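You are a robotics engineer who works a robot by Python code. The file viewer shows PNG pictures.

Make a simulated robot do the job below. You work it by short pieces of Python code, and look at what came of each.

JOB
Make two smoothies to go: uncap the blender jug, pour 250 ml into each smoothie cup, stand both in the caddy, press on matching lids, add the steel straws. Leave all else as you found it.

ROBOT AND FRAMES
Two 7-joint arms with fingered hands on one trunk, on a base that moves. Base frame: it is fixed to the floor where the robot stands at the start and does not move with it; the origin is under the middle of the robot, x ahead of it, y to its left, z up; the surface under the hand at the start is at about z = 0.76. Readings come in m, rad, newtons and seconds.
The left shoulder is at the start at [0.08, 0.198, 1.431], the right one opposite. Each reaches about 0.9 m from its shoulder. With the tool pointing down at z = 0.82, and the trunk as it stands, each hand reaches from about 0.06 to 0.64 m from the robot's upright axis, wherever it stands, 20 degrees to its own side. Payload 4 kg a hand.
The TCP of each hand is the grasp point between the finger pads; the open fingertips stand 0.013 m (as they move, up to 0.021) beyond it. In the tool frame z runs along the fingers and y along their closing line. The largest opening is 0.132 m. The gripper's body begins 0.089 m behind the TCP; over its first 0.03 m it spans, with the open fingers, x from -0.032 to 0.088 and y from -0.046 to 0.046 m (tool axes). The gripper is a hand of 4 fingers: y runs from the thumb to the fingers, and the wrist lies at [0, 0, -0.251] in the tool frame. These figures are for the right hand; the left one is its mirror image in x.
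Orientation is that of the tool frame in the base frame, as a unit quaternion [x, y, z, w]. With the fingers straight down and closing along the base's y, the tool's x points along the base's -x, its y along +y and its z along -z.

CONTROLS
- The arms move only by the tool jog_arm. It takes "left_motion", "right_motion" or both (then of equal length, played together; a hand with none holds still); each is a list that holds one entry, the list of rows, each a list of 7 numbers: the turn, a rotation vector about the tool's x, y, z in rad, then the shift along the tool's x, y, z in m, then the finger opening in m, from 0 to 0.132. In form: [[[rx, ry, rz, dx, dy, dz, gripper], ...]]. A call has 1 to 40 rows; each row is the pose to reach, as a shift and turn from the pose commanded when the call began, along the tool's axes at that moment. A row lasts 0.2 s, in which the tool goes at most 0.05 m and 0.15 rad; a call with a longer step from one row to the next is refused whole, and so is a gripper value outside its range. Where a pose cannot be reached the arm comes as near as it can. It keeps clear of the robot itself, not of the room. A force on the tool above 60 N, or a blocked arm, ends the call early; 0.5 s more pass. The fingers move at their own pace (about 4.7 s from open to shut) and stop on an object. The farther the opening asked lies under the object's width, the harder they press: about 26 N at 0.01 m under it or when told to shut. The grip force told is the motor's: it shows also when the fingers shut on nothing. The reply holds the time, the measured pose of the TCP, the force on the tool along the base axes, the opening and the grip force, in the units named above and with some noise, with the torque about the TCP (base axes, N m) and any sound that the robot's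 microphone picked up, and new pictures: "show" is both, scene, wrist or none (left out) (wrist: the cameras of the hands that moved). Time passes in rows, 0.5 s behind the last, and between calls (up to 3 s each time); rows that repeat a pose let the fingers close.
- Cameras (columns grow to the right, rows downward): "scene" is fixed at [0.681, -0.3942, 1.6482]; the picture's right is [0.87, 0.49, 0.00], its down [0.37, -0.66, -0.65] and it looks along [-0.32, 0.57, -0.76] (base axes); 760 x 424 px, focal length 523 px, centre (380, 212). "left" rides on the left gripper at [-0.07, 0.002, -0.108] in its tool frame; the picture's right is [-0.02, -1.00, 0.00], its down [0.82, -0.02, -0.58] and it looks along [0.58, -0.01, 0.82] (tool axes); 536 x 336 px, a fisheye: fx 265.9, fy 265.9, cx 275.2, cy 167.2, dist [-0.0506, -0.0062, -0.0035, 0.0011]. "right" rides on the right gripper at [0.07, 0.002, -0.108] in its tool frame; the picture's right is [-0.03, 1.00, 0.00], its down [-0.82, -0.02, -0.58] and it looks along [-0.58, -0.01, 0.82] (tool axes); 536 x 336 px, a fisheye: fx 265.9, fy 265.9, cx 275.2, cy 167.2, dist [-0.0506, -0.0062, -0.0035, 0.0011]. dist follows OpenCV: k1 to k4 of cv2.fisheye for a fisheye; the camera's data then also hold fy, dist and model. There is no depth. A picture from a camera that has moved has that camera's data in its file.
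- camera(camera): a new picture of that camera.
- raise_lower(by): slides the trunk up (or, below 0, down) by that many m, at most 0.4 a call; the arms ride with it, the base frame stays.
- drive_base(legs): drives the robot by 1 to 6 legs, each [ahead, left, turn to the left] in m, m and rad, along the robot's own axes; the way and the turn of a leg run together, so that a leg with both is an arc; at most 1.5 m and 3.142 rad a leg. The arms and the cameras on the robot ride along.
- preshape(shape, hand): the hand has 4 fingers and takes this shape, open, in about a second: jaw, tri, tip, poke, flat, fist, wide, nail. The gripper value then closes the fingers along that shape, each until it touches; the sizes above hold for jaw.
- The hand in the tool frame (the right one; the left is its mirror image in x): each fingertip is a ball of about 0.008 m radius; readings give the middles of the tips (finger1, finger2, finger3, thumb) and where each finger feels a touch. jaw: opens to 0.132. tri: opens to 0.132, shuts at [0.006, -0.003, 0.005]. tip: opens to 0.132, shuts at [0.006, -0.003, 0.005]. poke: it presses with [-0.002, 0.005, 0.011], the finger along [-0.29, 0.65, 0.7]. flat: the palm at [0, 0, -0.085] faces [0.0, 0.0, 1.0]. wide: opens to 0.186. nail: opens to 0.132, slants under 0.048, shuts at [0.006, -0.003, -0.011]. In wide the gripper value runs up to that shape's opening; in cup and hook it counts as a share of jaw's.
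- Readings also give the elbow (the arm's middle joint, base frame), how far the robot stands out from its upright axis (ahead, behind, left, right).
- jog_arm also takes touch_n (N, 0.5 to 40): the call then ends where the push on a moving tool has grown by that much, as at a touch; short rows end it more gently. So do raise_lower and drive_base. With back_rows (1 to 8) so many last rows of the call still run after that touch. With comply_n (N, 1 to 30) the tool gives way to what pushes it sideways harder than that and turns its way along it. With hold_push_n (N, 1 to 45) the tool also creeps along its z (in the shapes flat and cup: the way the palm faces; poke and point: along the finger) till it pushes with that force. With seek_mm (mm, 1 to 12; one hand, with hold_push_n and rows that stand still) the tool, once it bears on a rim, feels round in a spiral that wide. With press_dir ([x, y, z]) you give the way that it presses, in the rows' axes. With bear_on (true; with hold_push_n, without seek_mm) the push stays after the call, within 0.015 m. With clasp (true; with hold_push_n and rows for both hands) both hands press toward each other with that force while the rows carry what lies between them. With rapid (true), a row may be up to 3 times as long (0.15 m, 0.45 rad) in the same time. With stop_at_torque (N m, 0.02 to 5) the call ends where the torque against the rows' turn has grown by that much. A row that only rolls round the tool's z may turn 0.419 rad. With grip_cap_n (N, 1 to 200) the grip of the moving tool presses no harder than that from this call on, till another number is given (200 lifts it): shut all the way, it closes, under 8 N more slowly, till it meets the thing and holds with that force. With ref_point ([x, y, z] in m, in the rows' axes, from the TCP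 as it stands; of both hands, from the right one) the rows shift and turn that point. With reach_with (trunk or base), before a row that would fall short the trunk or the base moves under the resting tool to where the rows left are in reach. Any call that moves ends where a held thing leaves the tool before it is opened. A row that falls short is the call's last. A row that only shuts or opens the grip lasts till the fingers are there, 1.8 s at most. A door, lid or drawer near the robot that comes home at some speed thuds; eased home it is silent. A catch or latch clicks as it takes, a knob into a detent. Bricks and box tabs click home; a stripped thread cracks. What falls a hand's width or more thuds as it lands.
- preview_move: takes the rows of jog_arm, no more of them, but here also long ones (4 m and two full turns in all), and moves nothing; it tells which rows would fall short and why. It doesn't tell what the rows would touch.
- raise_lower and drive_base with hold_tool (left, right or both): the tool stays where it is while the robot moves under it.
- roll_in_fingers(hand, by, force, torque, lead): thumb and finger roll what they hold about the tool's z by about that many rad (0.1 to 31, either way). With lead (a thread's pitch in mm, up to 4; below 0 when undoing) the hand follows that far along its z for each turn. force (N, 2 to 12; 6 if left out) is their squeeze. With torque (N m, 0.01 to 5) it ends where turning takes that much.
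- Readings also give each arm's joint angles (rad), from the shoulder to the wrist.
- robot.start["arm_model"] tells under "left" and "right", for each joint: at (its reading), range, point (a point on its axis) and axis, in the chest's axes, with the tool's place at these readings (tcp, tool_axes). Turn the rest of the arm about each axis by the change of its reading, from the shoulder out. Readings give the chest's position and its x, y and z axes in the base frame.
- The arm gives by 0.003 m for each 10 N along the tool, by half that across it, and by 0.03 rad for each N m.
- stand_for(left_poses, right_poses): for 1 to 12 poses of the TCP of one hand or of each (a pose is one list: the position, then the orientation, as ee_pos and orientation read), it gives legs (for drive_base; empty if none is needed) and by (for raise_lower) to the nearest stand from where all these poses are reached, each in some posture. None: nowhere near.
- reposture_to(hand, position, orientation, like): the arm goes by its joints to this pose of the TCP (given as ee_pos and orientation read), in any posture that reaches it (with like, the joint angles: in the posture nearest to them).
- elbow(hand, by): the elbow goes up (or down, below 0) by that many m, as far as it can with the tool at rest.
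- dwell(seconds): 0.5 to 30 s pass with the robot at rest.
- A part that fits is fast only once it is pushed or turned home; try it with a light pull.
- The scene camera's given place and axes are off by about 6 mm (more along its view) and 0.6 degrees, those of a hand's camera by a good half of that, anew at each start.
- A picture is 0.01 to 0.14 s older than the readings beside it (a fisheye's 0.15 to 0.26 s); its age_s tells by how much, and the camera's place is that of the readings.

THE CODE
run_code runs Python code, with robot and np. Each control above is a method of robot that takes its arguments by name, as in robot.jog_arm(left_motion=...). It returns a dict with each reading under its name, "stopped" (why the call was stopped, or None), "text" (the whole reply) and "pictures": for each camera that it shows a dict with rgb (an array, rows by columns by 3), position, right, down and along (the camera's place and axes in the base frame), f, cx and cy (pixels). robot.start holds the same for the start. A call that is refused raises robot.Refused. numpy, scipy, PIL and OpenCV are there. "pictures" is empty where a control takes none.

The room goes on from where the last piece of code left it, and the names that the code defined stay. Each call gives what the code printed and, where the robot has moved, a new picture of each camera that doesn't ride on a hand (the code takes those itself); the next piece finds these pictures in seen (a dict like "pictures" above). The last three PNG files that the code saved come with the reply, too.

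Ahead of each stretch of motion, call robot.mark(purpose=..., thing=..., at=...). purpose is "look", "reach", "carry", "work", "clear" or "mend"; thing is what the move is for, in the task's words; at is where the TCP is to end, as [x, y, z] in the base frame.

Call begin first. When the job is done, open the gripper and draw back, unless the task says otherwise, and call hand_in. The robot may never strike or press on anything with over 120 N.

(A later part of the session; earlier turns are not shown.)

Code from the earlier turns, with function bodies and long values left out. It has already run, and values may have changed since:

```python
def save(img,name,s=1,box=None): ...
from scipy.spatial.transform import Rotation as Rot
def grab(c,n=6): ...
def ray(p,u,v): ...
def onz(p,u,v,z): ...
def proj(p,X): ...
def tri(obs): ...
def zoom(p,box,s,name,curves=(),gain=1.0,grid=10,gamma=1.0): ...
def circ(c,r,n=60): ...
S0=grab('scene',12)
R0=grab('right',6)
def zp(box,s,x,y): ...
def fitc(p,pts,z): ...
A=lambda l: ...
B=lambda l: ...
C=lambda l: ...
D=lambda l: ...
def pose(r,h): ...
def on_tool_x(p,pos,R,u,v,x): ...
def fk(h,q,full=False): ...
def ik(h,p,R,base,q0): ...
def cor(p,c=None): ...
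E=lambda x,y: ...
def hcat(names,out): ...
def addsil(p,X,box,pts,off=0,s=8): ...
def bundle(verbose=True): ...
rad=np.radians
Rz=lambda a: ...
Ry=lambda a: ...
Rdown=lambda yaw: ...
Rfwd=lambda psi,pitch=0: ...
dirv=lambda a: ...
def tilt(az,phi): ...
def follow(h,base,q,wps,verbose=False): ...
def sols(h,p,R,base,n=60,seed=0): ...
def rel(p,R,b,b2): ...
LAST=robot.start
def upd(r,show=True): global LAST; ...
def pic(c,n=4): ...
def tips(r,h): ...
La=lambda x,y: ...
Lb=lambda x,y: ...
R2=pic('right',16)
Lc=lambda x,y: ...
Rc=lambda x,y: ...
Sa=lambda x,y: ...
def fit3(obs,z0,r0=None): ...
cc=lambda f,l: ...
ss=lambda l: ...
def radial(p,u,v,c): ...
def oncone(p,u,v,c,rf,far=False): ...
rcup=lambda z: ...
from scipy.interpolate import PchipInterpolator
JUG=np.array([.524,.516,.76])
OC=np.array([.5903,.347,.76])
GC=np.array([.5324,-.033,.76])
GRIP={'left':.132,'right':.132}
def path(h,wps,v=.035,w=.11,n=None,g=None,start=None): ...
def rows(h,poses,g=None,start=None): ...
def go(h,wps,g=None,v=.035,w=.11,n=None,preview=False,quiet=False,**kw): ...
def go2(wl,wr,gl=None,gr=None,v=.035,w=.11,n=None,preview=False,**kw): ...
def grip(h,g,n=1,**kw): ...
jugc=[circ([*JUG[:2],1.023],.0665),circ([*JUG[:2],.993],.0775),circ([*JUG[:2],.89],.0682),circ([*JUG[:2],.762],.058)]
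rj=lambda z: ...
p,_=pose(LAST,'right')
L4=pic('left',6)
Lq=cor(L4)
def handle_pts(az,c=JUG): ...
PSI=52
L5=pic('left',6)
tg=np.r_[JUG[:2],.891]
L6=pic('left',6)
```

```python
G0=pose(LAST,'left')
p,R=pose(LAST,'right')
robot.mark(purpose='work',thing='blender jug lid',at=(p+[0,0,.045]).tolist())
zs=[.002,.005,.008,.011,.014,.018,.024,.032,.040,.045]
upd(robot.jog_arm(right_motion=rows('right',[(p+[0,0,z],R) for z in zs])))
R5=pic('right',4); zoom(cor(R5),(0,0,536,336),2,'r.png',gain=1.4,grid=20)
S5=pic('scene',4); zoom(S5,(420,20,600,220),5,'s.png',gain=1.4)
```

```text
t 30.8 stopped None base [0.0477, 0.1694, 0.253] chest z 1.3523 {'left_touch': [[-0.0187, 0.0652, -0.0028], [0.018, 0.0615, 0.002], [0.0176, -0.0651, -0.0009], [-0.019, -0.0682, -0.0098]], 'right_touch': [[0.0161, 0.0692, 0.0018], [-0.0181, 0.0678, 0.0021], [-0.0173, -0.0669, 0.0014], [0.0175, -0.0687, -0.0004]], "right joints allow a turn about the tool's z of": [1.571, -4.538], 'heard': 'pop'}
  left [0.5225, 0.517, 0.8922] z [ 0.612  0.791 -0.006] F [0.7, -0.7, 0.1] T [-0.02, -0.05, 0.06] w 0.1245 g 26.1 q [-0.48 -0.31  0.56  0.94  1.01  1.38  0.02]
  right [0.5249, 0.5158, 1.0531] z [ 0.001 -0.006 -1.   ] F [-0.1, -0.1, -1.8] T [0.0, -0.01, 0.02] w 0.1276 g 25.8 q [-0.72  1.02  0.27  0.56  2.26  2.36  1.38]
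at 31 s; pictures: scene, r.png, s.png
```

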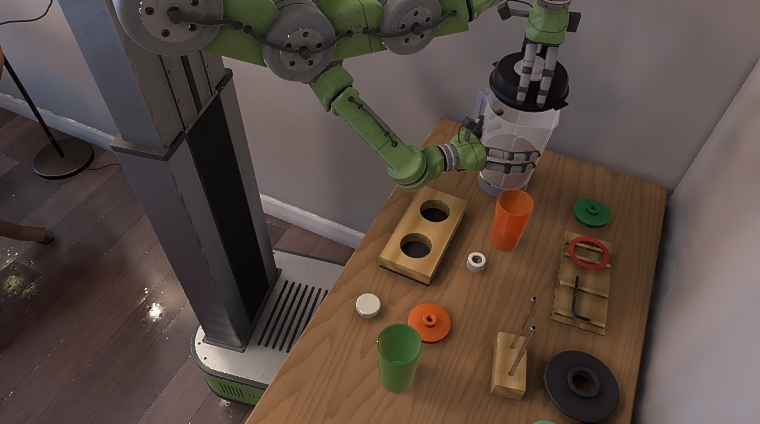

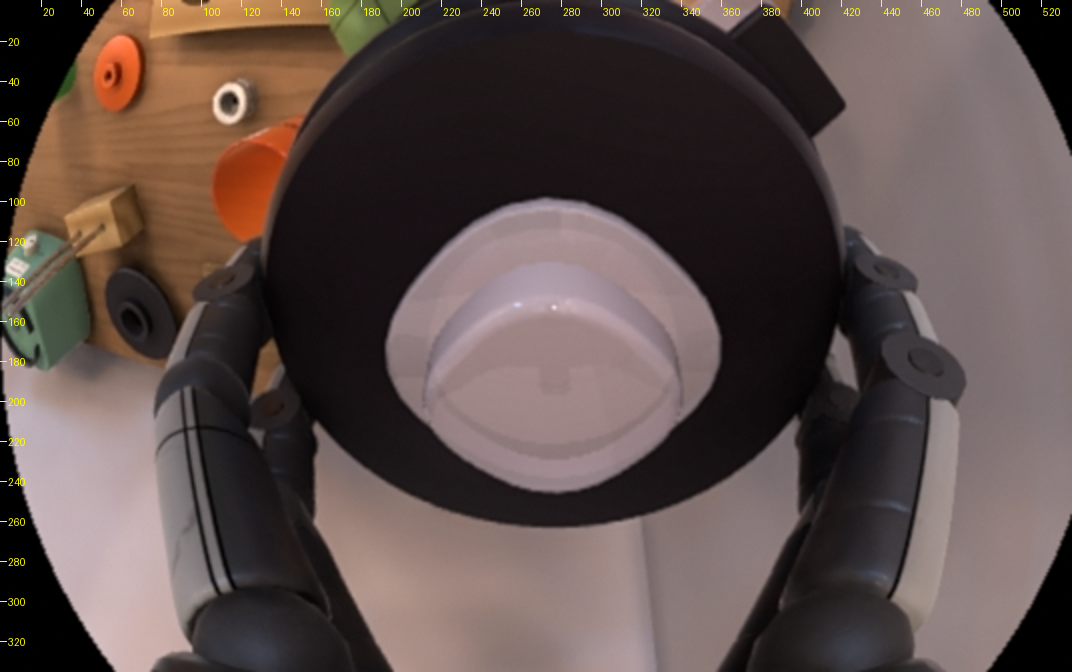

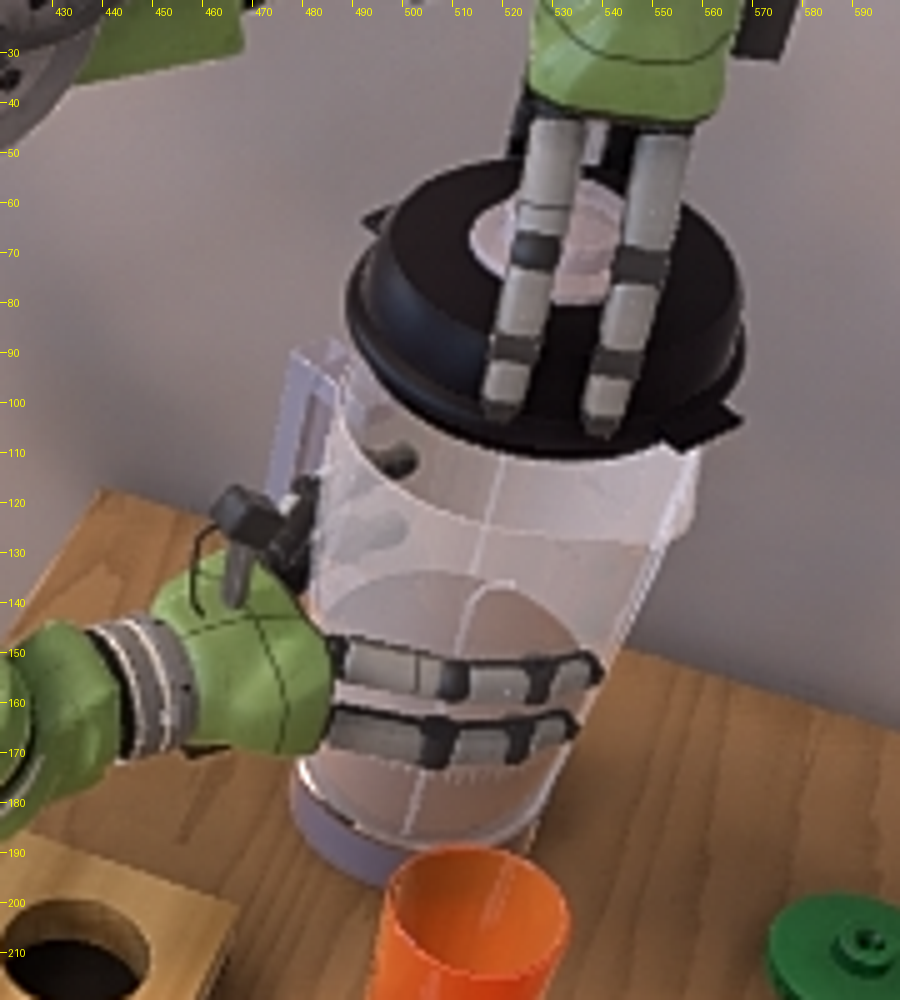

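```python
Rq=cor(R0);R2c=cor(R2)
print('jar base',onz(Rq,268,178,.76),'handle',tri([(Rq,333,255),(R2c,90,163)])[0],onz(Rq,336,253,.92))
print('jar rim',fitc(Rq,[(215.5,262),(265,240),(316,262),(265,292)],.945))
print('edge',[onz(Rq,u,v,.76).round(3) for u,v in [(350,48),(400,50),(270,51)]])
LP=np.array([.442,-.158,.76])
zoom(Rq,(0,0,536,336),2,'r.png',[circ(LP,.078),circ(LP,.09)],gain=1.4,grid=20)
wl=[([.57,.33,1.06],Rdown(17)),([.54,.08,1.0],Rdown(10)),([.45,-.14,.96],Rdown(0)),([*LP[:2],.90],Rdown(0)),([*LP[:2],.808],Rdown(0))]
go('right',wl,preview=True)
```

```text
jar base [ 0.5627462  -0.29527149  0.76      ] handle [ 0.5908836  -0.20371833  0.90502684] [ 0.56264732 -0.20554891  0.92      ]
jar rim [ 5.587e-01 -2.937e-01  9.450e-01  5.920e-02  8.000e-04]
edge [array([ 0.344, -0.177,  0.76 ]), array([ 0.338, -0.099,  0.76 ]), array([ 0.351, -0.286,  0.76 ])]
27 right hand would fall short: row 19 (row 19: the arm would meet the robot's body; short by 0.008 m and 0.0 rad; another posture of the arm reaches the last pose; with reach_with the robot looks for a place from which the rows are in reach)
right fingertips at the last pose, as now bent (base frame): [[0.425, -0.083, 0.804], [0.461, -0.084, 0.803], [0.461, -0.229, 0.802], [0.425, -0.23, 0.802]]
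at 31 s; pictures: scene, r.png
```

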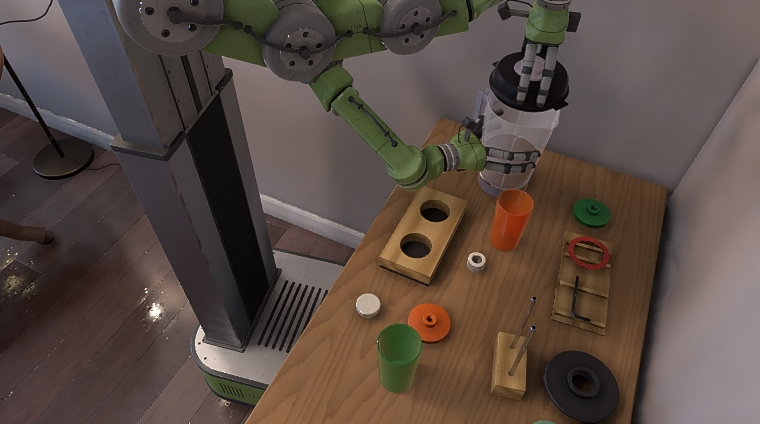

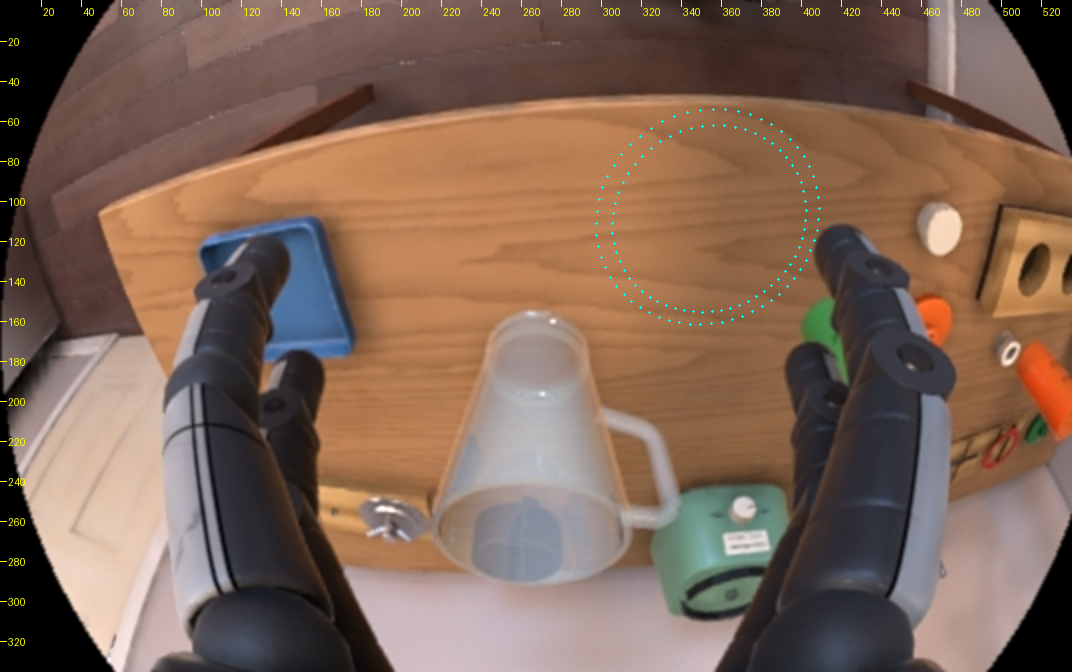

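```python
LP=np.array([.436,-.152,.76])
wl=[([.565,.34,1.055],Rdown(17)),([.51,.08,.965],Rdown(17)),([.444,-.13,.925],Rdown(17)),([*LP[:2],.88],Rdown(17)),([*LP[:2],.806],Rdown(17))]
r=go('right',wl,preview=True)
if 'every row' in r['text']:
    robot.mark(purpose='carry',thing='blender jug lid',at=[*LP[:2],.795])
    go('right',wl)
    go('right',[([*LP[:2],.785],Rdown(17))],v=.004,touch_n=3)
    print(LAST['text'][:200])
S6=pic('scene',10); zoom(cor(S6),(450,70,580,210),7,'s.png',[circ([*JUG[:2],.988],.075)],gain=1.4)
```

```text
26 right hand would fall short: row 16 (row 16: the arm would meet the robot's body; short by 0.013 m and 0.0 rad; another posture of the arm reaches the last pose; with reach_with the robot looks for a place from which the rows are in reach)
right fingertips at the last pose, as now bent (base frame): [[0.398, -0.086, 0.802], [0.433, -0.076, 0.801], [0.475, -0.215, 0.8], [0.441, -0.226, 0.8]]
at 31 s; pictures: scene, s.png
```

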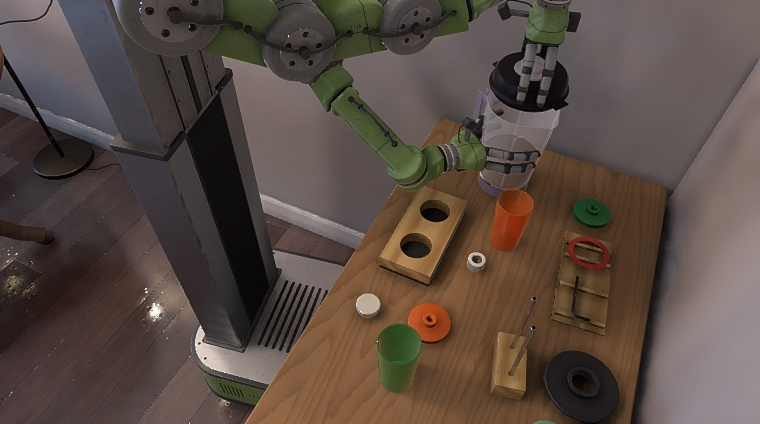

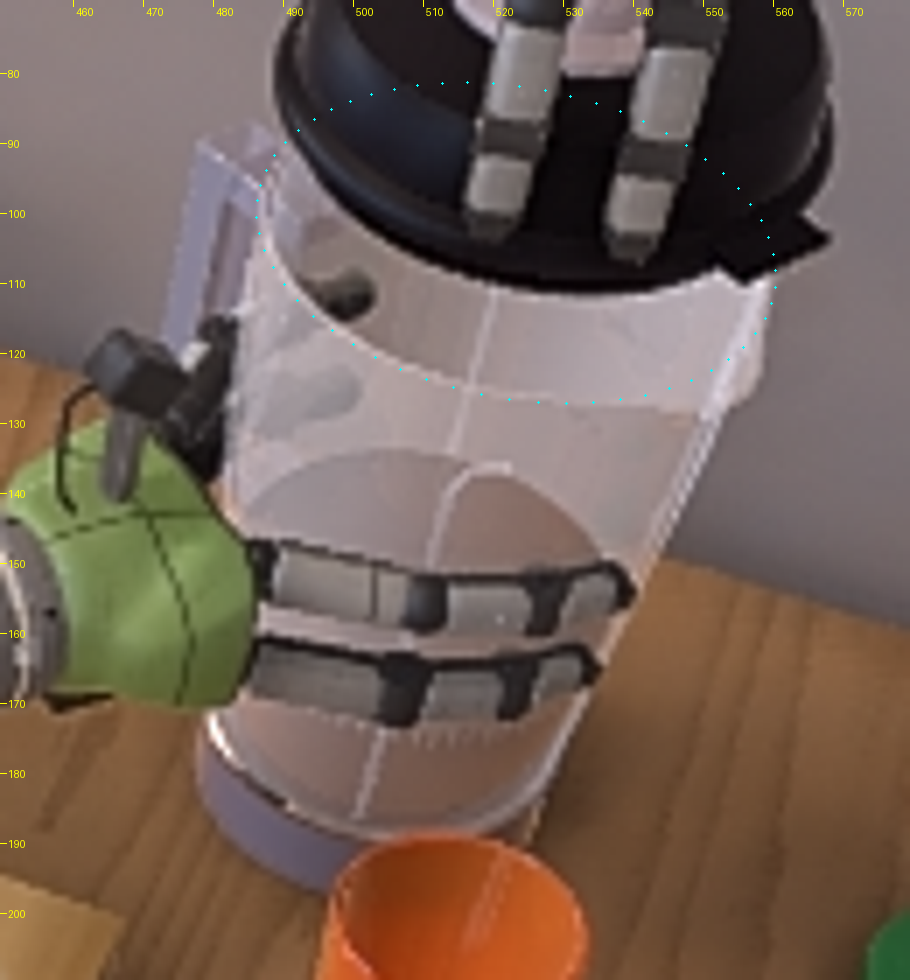

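```python
for lean in [6,10,14]:
    wl=[([.565,.34,1.055],Rdown(17)),([.52,.08,.975],Rfwd(17,90-lean)),([.448,-.125,.93],Rfwd(17,90-lean*.7)),([*LP[:2],.875],Rdown(17)),([*LP[:2],.806],Rdown(17))]
    r=go('right',wl,preview=True)
    if 'every row' in r['text']:
        robot.mark(purpose='carry',thing='blender jug lid',at=[*LP[:2],.795])
        go('right',wl)
        go('right',[([*LP[:2],.785],Rdown(17))],v=.004,touch_n=3)
        break
S6=pic('scene',10); zoom(cor(S6),(450,70,580,210),7,'s.png',[circ([*JUG[:2],.988],.075)],gain=1.4)
R6=pic('right',4); zoom(cor(R6),(0,0,536,336),2,'r.png',gain=1.4,grid=20)
```

```text
26 every row is in reach
right fingertips at the last pose, as now bent (base frame): [[0.398, -0.086, 0.802], [0.433, -0.076, 0.801], [0.475, -0.215, 0.8], [0.441, -0.226, 0.8]]
t 37.5 stopped None base [0.0477, 0.1694, 0.253] chest z 1.3486 {'left_touch': [[-0.019, 0.0648, -0.0034], [0.0177, 0.0622, 0.0024], [0.0181, -0.0652, 0.0001], [-0.0189, -0.0685, -0.0089]], 'right_touch': [[0.0177, 0.0675, 0.0021], [-0.0177, 0.0665, 0.0025], [-0.0167, -0.0666, 0.0016], [0.0171, -0.0676, -0.0009]], "right joints allow a turn about the tool's z of": [2.967, -2.967]}
  left [0.5227, 0.5169, 0.8922] z [ 0.613  0.79  -0.005] F [-0.9, 4.0, 0.6] T [-0.08, -0.07, 0.02] w 0.1234 g 26.1 q [-0.48 -0.35  0.66  0.87  1.01  1.38  0.03]
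  right [0.438, -0.1512, 0.8028] z [-0.001  0.004 -1.   ] F [0.3, -0.3, -0.9] T [0.04, 0.0, 0.0] w 0.1275 g 25.7 q [ 0.79 -0.51  0.74  1.48  2.42  2.12  0.01]
t 39.2 stopped stopped in row 6 (right hand): the force on the tool changed by as much as was asked; the commanded pose now lies on the row's line, as far along as the tool got base [0.0477, 0.1693, 0.253] chest z 1.3486 {'left_touch': [[-0.0189, 0.065, -0.0033], [0.0178, 0.0624, 0.0034], [0.0173, -0.0653, -0.0002], [-0.0192, -0.0692, -0.0103]], 'right_touch': [[0.0169, 0.0686, 0.0024], [-0.0184, 0.0676, 0.0023], [-0.0165, -0.0671, 0.0021], [0.0183, -0.0675, -0.0011]], "right joints allow a turn about the tool's z of": [2.967, -2.967], 'stopped in row 6 (right hand)': "the force on the tool changed by as much as was asked; the commanded pose now lies on the row's line, as far along as the tool got"}
  left [0.5226, 0.5169, 0.8922] z [ 0.611  0.792 -0.006] F [-1.6, 2.2, -0.3] T [-0.06, -0.01, 0.03] w 0.1238 g 25.6 q [-0.48 -0.35  0.66  0.87  1.01  1.38  0.03]
  right [0.437, -0.1513, 0.7956] z [-0.     0.002 -1.   ] F [0.1, 0.3, -1.9] T [-0.06, -0.01, 0.03] w 0.1275 g 26.0 q [ 0.79 -0.5   0.72  1.47  2.44  2.09  0.02]
at 39 s; pictures: scene, s.png, r.png
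```

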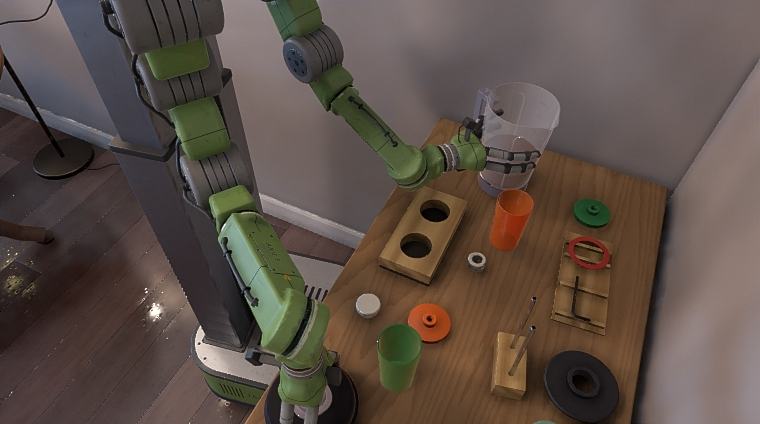

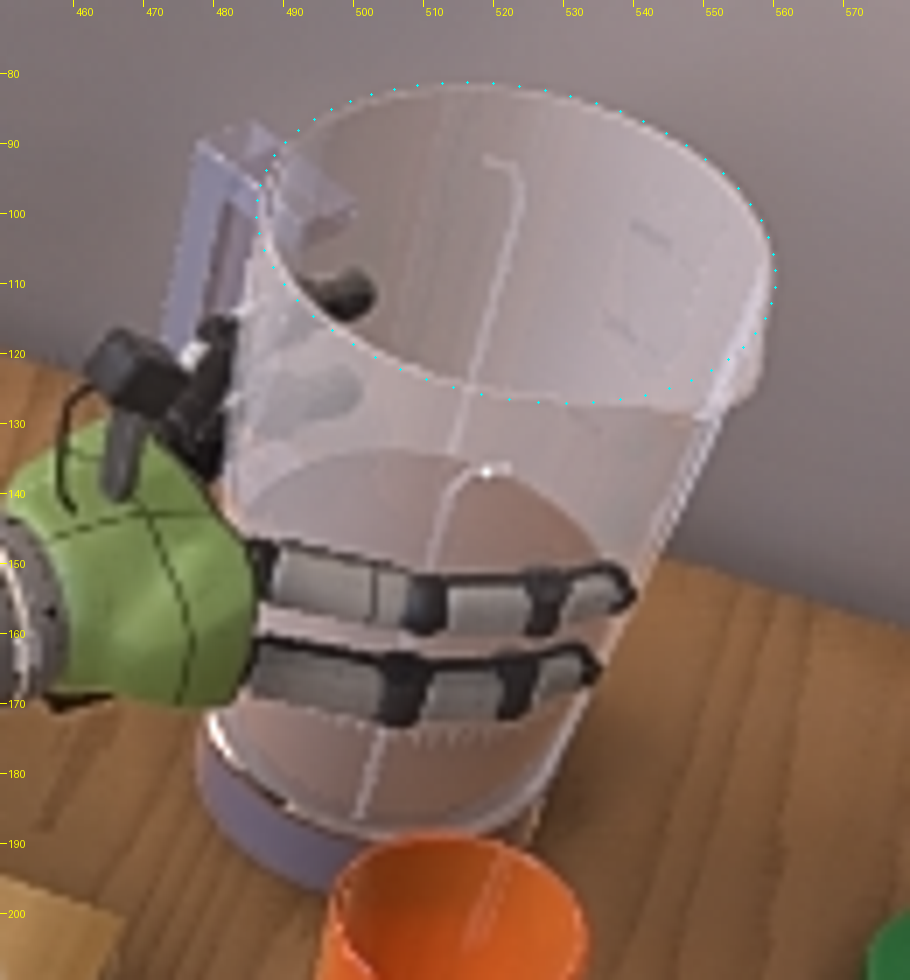

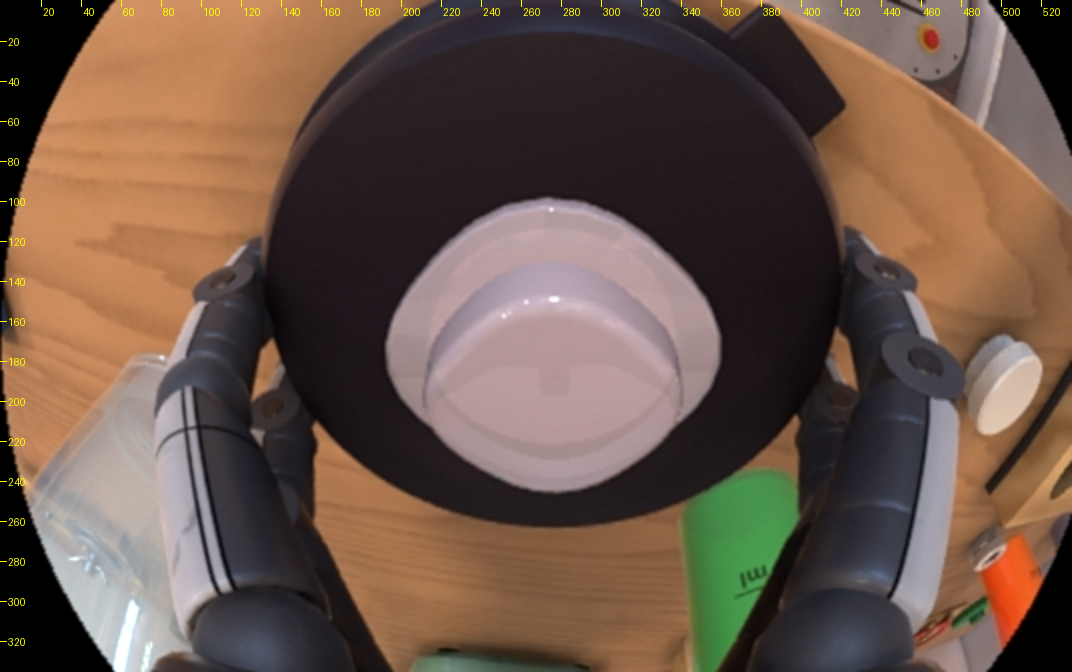

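```python
S=cor(S0)
tip=onz(S,*zp((450,70),7,752,398),.988); print('spout',tip,np.linalg.norm((tip-JUG)[:2]),np.degrees(np.arctan2(*(tip-JUG)[1::-1])))
for q in [(196,146),(254,120)]:
    X=onz(S,*zp((450,70),7,*q),.952); print('handle',np.degrees(np.arctan2(*(X-JUG)[1::-1])))
AZ0=-27.
pg,Rg=pose(LAST,'left')
RJ=Rz(AZ0)                       # jug frame: x to spout, origin at base centre
T_p=RJ.T@(pg-JUG); T_R=RJ.T@Rg    # tool in jug frame
LIP=np.array([.085,0,.228])
def jugpose(base,az,phi=0):
    Rj=Rz(az)@Ry(phi); return np.array(base)+Rj@T_p, Rj@T_R
def lippose(lip,az,phi):
    Rj=Rz(az)@Ry(phi); return np.array(lip)+Rj@(T_p-LIP), Rj@T_R
def jugnow(r=None):
    p,R=pose(r or LAST,'left'); Rj=R@T_R.T; o=p-Rj@T_p; return o,Rj
g=np.mgrid[-.08:.08:.002,-.08:.08:.002,.031:.228:.002].reshape(3,-1).T+[.001,.001,0]
VOX=g[np.hypot(g[:,0],g[:,1])<.0565+(g[:,2]-.03)*.0833]
def vhold(phi,head=0,rl=.073):
    up=Ry(phi).T@[0,0,1]; return ((VOX@up)<np.array([rl,0,.228])@up+head).sum()*.008
print('V0',(VOX[:,2]<.094).sum()*.008)
for phi in range(55,96,5): print(phi,round(vhold(phi)),round(vhold(phi,.01)),round(vhold(phi,0,.085)))
AZG=-92
lipG=np.r_[(GC-dirv(AZG)*.014)[:2],.904]
zl=lambda phi:max(.904,.822+.228*np.cos(rad(phi))-.027*np.sin(rad(phi)))
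WJ=[jugpose([.52,.512,.80],-27),jugpose([.47,.45,.86],-40),jugpose([.44,.30,.87],-65,5),lippose([.51,.04,zl(25)+.02],-87,25),lippose([*lipG[:2],zl(50)],AZG,50)]
for p,R in path('left',WJ,v=.03,w=.08):
    Rj=R@T_R.T;o=p-Rj@T_p; pts=np.r_[circ([0,0,0],.058),circ([0,0,.06],.062),circ([0,0,.13],.085),circ([0,0,.228],.085)]@Rj.T+o
    def clr(c,r,top): return np.hypot(np.maximum(np.linalg.norm(pts[:,:2]-c[:2],axis=1)-r,0),np.maximum(pts[:,2]-top,0)).min().round(3)
    print(p.round(2),'low',pts[:,2].min().round(3),clr(OC,.036,.886),clr(GC,.036,.886),clr(np.array([.69,.098]),.005,.965))
OBS=([.445,-.146,.965],Rfwd(52,68))
go('right',[([*LP[:2],.85],Rdown(17)),OBS],preview=True)
go2(WJ+[lippose(lipG,AZG,62),lippose(lipG,AZG,90)],[([*LP[:2],.85],Rdown(17)),OBS],preview=True)
```

```text
spout [0.60604446 0.47997748 0.988     ] 0.08960421034901195 -23.704402797386436
handle 159.49264160303235
handle 147.53328450556748
V0 704.544
55 1148 1380 926
60 902 1149 670
65 656 894 437
70 434 650 240
75 241 433 90
80 90 245 7
85 1 99 0
90 0 30 0
95 0 11 0
[0.52 0.52 0.9 ] low 0.771 0.062 0.428 0.36
[0.52 0.51 0.92] low 0.79 0.068 0.427 0.358
[0.51 0.51 0.95] low 0.814 0.079 0.423 0.355
[0.5  0.49 0.97] low 0.836 0.073 0.411 0.347
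[0.48 0.47 0.99] low 0.853 0.07 0.395 0.336
[0.47 0.45 0.99] low 0.861 0.063 0.377 0.323
[0.46 0.42 1.  ] low 0.863 0.055 0.355 0.307
[0.46 0.39 1.  ] low 0.865 0.049 0.329 0.287
[0.45 0.36 1.  ] low 0.866 0.049 0.303 0.268
[0.45 0.33 1.  ] low 0.867 0.053 0.276 0.249
[0.44 0.31 1.  ] low 0.866 0.06 0.251 0.232
[0.44 0.28 1.  ] low 0.864 0.066 0.229 0.217
[0.45 0.26 1.  ] low 0.861 0.068 0.207 0.2
[0.46 0.24 1.  ] low 0.858 0.069 0.183 0.18
[0.47 0.21 1.  ] low 0.854 0.068 0.161 0.16
[0.48 0.19 0.99] low 0.85 0.068 0.139 0.141
[0.49 0.18 0.99] low 0.846 0.069 0.121 0.124
[0.5  0.16 0.99] low 0.843 0.07 0.105 0.11
[0.51 0.15 0.98] low 0.839 0.072 0.092 0.099
[0.52 0.14 0.98] low 0.835 0.073 0.079 0.09
[0.52 0.13 0.97] low 0.831 0.073 0.068 0.082
[0.53 0.12 0.97] low 0.828 0.074 0.058 0.075
[0.53 0.11 0.96] low 0.824 0.074 0.053 0.068
[0.54 0.11 0.96] low 0.823 0.074 0.052 0.065
[0.54 0.11 0.95] low 0.822 0.074 0.053 0.063
11 every row is in reach
right fingertips at the last pose, as now bent (base frame): [[0.376, -0.113, 0.954], [0.398, -0.087, 0.966], [0.512, -0.176, 0.967], [0.493, -0.204, 0.953]]
26 every row is in reach
left fingertips at the last pose, as now bent (base frame): [[0.551, 0.058, 1.057], [0.553, 0.094, 1.053], [0.527, 0.096, 0.92], [0.523, 0.06, 0.915]]
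right fingertips at the last pose, as now bent (base frame): [[0.376, -0.113, 0.954], [0.398, -0.087, 0.966], [0.512, -0.176, 0.967], [0.493, -0.204, 0.953]]
at 39 s; pictures: scene
```

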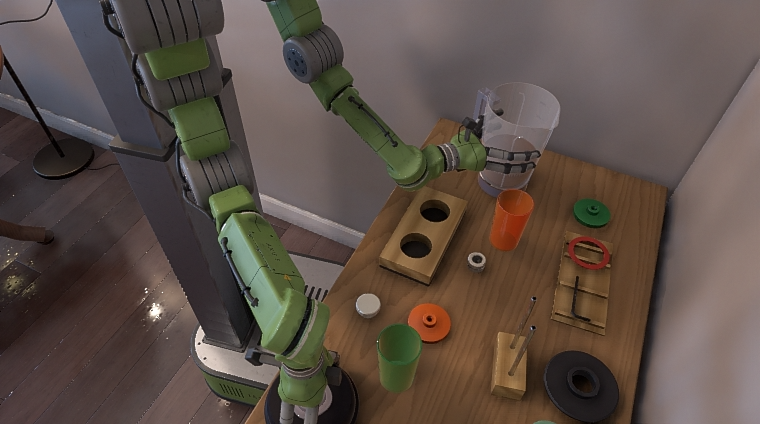

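```python
robot.mark(purpose='clear',thing='blender jug lid',at=OBS[0])
GRIP['right']=.146
upd(robot.jog_arm(right_motion=[[[0,0,0,0,0,.001,.125],[0,0,0,0,0,.001,.146]]]))
robot.mark(purpose='carry',thing='blender jug',at=WJ[-1][0].tolist())
go2([jugpose([.523,.515,.785],-27),jugpose([.515,.505,.815],-28)],[([*LP[:2],.85],Rdown(17)),OBS],gr=[.146]*5+[.14,.135,.132,.132,.132,.132],n=11)
print(LAST['left_fingertips'])
L7=pic('left',4); R7=pic('right',10); S7=pic('scene',10)
def jugcurves():
    o,Rj=jugnow(); return [np.r_[circ([0,0,0],.058),circ([0,0,.228],.075),[LIP]]@Rj.T+o]
zoom(cor(S7),(450,40,590,210),5,'s.png',jugcurves(),gain=1.4)
zoom(cor(R7),(0,0,536,336),2,'r.png',[circ([*GC[:2],.886],.0357,30)],gain=1.3,grid=20)
```

```text
t 41.0 stopped None base [0.0477, 0.1694, 0.253] chest z 1.3487 {'left_touch': [[-0.0192, 0.0653, -0.003], [0.0188, 0.0615, 0.0036], [0.0181, -0.0652, -0.0004], [-0.0187, -0.0693, -0.0102]], "right joints allow a turn about the tool's z of": [2.967, -2.967]}
  left [0.5226, 0.517, 0.8921] z [ 0.613  0.79  -0.008] F [-0.9, 2.2, -0.5] T [-0.12, -0.02, 0.05] w 0.1235 g 25.9 q [-0.48 -0.35  0.66  0.87  1.01  1.38  0.03]
  right [0.4363, -0.152, 0.7943] z [-0.001  0.004 -1.   ] F [0.9, 0.5, -0.2] T [-0.02, 0.01, 0.04] w 0.1451 g 0.0 q [ 0.8  -0.49  0.72  1.47  2.44  2.08  0.02]
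Traceback (most recent call last):
  File "code31", line 6, in <module>
    go2([jugpose([.523,.515,.785],-27),jugpose([.515,.505,.815],-28)],[([*LP[:2],.85],Rdown(17)),OBS],gr=[.146]*5+[.14,.135,.132,.132,.132,.132],n=11)
    ~~~^^^^^^^^^^^^^^^^^^^^^^^^^^^^^^^^^^^^^^^^^^^^^^^^^^^^^^^^^^^^^^^^^^^^^^^^^^^^^^^^^^^^^^^^^^^^^^^^^^^^^^^^^^^^^^^^^^^^^^^^^^^^^^^^^^^^^^^^^^^^^^^
  File "code18", line 35, in go2
    return upd(robot.jog_arm(left_motion=ml,right_motion=mr,**kw))
               ~~~~~~~~~~~~~^^^^^^^^^^^^^^^^^^^^^^^^^^^^^^^^^^^^^
Refused: row 9 steps farther than a row can; nothing moved
at 41 s; pictures: scene
```

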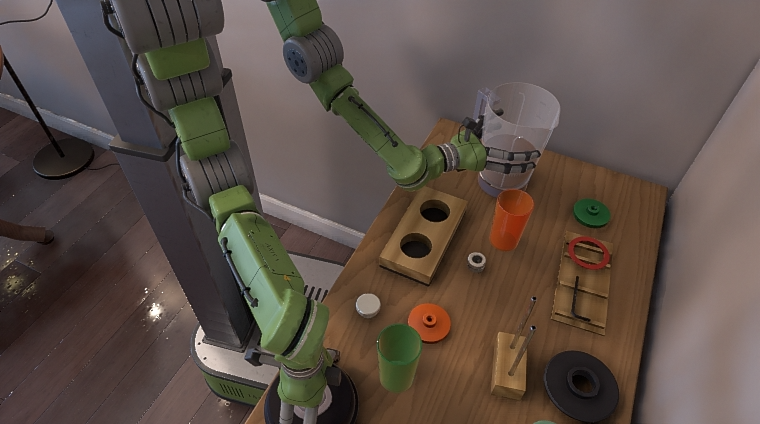

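```python
def path(h,wps,v=.035,w=.11,n=None,g=None,start=None):
    p0,R0_=start or pose(LAST,h)
    ps=[p0]+[np.array(a[0],float) for a in wps]; Rs=[R0_]+[a[1] for a in wps]
    qs=[Rot.from_matrix(R).as_quat() for R in Rs]
    for i in range(1,len(qs)):
        if qs[i]@qs[i-1]<0: qs[i]=-qs[i]
    d=[max(np.linalg.norm(ps[i+1]-ps[i])/v,Rot.from_matrix(Rs[i+1]@Rs[i].T).magnitude()/w,1e-3) for i in range(len(wps))]
    s=np.r_[0,np.cumsum(d)]; f=PchipInterpolator(s,np.c_[ps,qs])
    u=np.linspace(0,s[-1],400); o=f(u); Q=Rot.from_quat(o[:,3:])
    ds=np.maximum(np.maximum(np.linalg.norm(np.diff(o[:,:3],axis=0),axis=1)/v,(Q[1:]*Q[:-1].inv()).magnitude()/w),1e-9); a=np.r_[0,np.cumsum(ds)]
    if n is None: n=int(np.ceil(a[-1]))+2
    wt=np.minimum(1,np.minimum(np.arange(1,n+1),np.arange(n,0,-1))/3.); t=np.cumsum(wt)/wt.sum()*a[-1]
    o=f(np.interp(t,a,u))
    return [(a_[:3],Rot.from_quat(a_[3:]).as_matrix()) for a_ in o]
go2([jugpose([.523,.515,.785],-27),jugpose([.515,.505,.815],-28)],[([*LP[:2],.85],Rdown(17)),OBS],gr=[.146]*5+[.14,.135,.132,.132,.132,.132],n=11)
print(LAST['left_fingertips'])
L7=pic('left',4); R7=pic('right',10); S7=pic('scene',10)
def jugcurves():
    o,Rj=jugnow(); return [np.r_[circ([0,0,0],.058),circ([0,0,.228],.075),[LIP]]@Rj.T+o]
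zoom(cor(S7),(450,40,590,210),5,'s.png',jugcurves(),gain=1.4)
zoom(cor(R7),(0,0,536,336),2,'r.png',[circ([*GC[:2],.886],.0357,30)],gain=1.3,grid=20)
```

```text
t 44.4 stopped None base [0.0477, 0.1694, 0.253] chest z 1.3495 {'left_touch': [[-0.019, 0.0647, -0.0026], [0.0176, 0.0617, 0.0027], [0.0184, -0.066, -0.0001], [-0.0189, -0.0686, -0.009]], "left joints allow a turn about the tool's z of": [3.142, -3.142], "right joints allow a turn about the tool's z of": [4.189, -1.92]}
  left [0.5129, 0.5053, 0.9454] z [ 0.622  0.783 -0.007] F [0.1, -0.3, -14.0] T [-0.06, -0.09, 0.02] w 0.1235 g 26.0 q [-0.52 -0.52  0.81  1.05  1.08  1.39 -0.15]
  right [0.4454, -0.1441, 0.9655] z [ 0.235  0.29  -0.928] F [-0.7, 0.2, 0.1] T [0.03, 0.02, -0.02] w 0.1317 g 0.2 q [ 1.07 -0.76  1.35  1.4   2.44  2.68 -1.1 ]
[[-0.0186, 0.0706, 0.005], [0.0178, 0.0666, 0.0061], [0.0185, -0.0695, 0.0044], [-0.0193, -0.0754, 0.0029]]
at 44 s; pictures: scene, s.png, r.png
```

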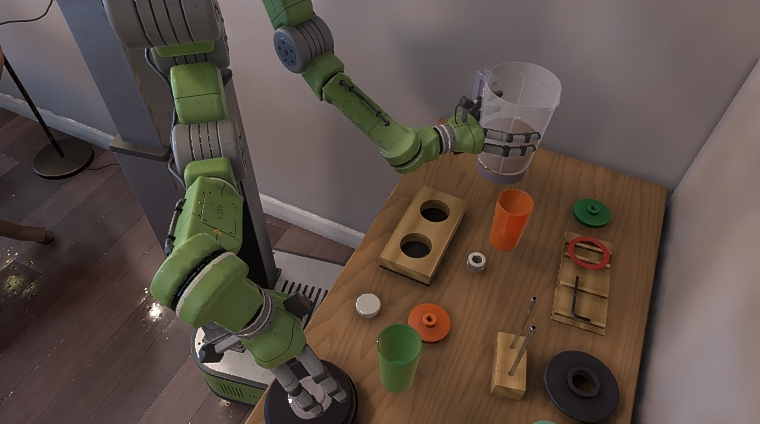

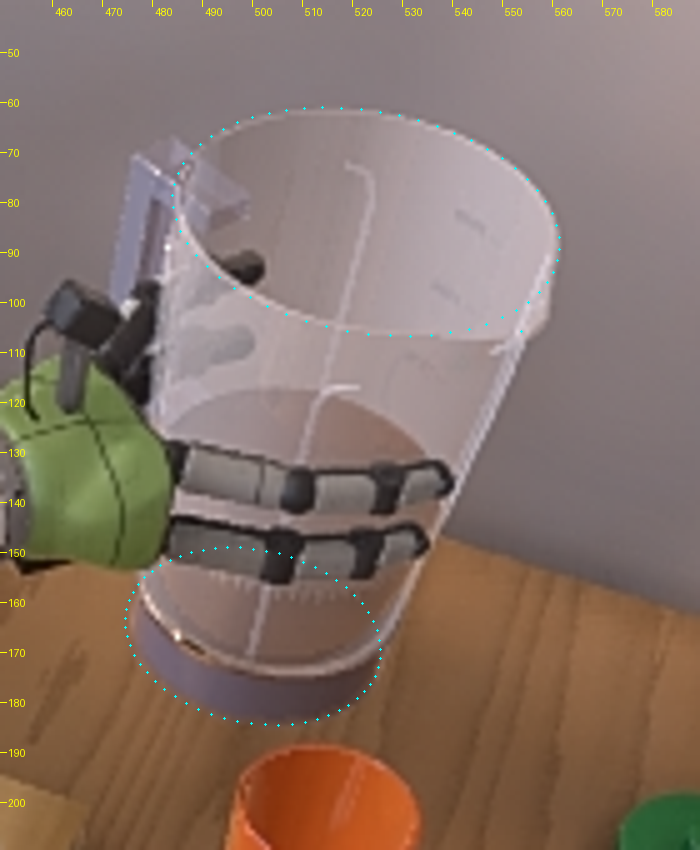

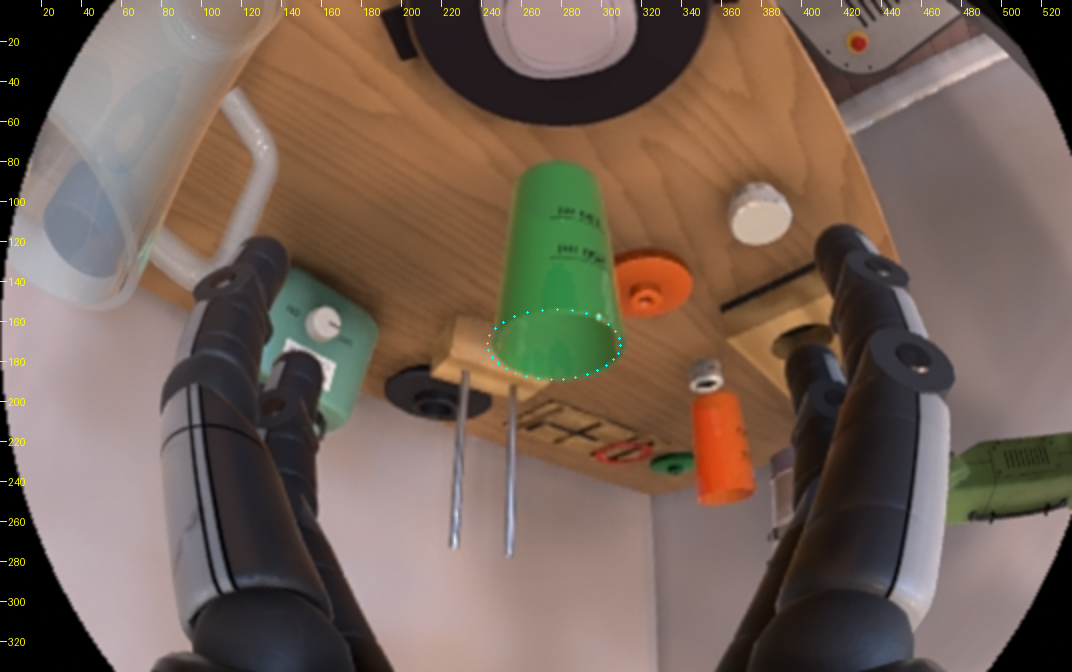

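```python
go('left',WJ[1:],v=.028,w=.07)
print(LAST['left_fingertips'])
upd(robot.dwell(seconds=1.5))
o,Rj=jugnow(); print('lip',o+Rj@LIP,'tilt',np.degrees(np.arccos(Rj[2,2])))
L8=pic('left',4); R8=pic('right',12); S8=pic('scene',12)
zoom(cor(S8),(340,150,540,410),4,'s.png',jugcurves(),gain=1.4)
zoom(cor(R8),(180,60,440,336),4,'r.png',jugcurves(),gain=1.3,grid=20)
zoom(cor(L7),(0,0,536,336),1,'l1.png',gain=1.3,grid=0);zoom(cor(L8),(0,0,536,336),1,'l2.png',gain=1.3,grid=0);hcat(['l1.png','l2.png'],'l.png')
```

```text
t 50.2 stopped None base [0.0477, 0.1694, 0.253] chest z 1.3457 {'left_touch': [[-0.0185, 0.0648, -0.0019], [0.0183, 0.0607, 0.0024], [0.0185, -0.0659, -0.0026], [-0.0196, -0.0649, -0.0239]], "left joints allow a turn about the tool's z of": [2.443, -4.189]}
  left [0.5377, 0.1089, 0.9503] z [ 0.978 -0.15  -0.148] F [0.4, -0.2, -14.2] T [-0.46, -0.01, 0.01] w 0.1238 g 25.6 q [-1.09 -0.56  1.04  0.94  1.41  0.78 -1.01]
  right [0.4464, -0.1459, 0.9644] z [ 0.235  0.29  -0.928] F [0.0, 0.2, 0.5] T [0.02, 0.0, -0.01] w 0.1317 g 0.0 q [ 1.07 -0.78  1.39  1.38  2.44  2.67 -1.1 ]
[[-0.0177, 0.0693, 0.004], [0.0186, 0.065, 0.0059], [0.0177, -0.071, 0.0047], [-0.018, -0.076, 0.0028]]
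t 51.7 stopped None base [0.0477, 0.1694, 0.253] chest z 1.3457 {'left_mean force': [-0.04, 0.12, -13.6], 'left_touch': [[-0.0196, 0.064, -0.0019], [0.0175, 0.0608, 0.0021], [0.0189, -0.0657, -0.0023], [-0.0194, -0.0688, -0.011]], 'right_mean force': [0.09, 0.1, 0.09]}
  left [0.5366, 0.1091, 0.9507] z [ 0.977 -0.154 -0.148] F [0.0, 0.5, -13.1] T [-0.43, 0.02, -0.01] w 0.1237 g 25.9 q [-1.1  -0.56  1.04  0.94  1.41  0.79 -1.  ]
  right [0.4464, -0.1459, 0.9644] z [ 0.234  0.292 -0.927] F [0.1, -0.4, 0.6] T [0.02, -0.03, 0.01] w 0.1317 g 0.0 q [ 1.07 -0.78  1.39  1.38  2.44  2.67 -1.1 ]
lip [ 0.53115304 -0.01988962  0.94634802] tilt 49.8002284550689
at 52 s; pictures: scene, s.png, r.png, l.png
```

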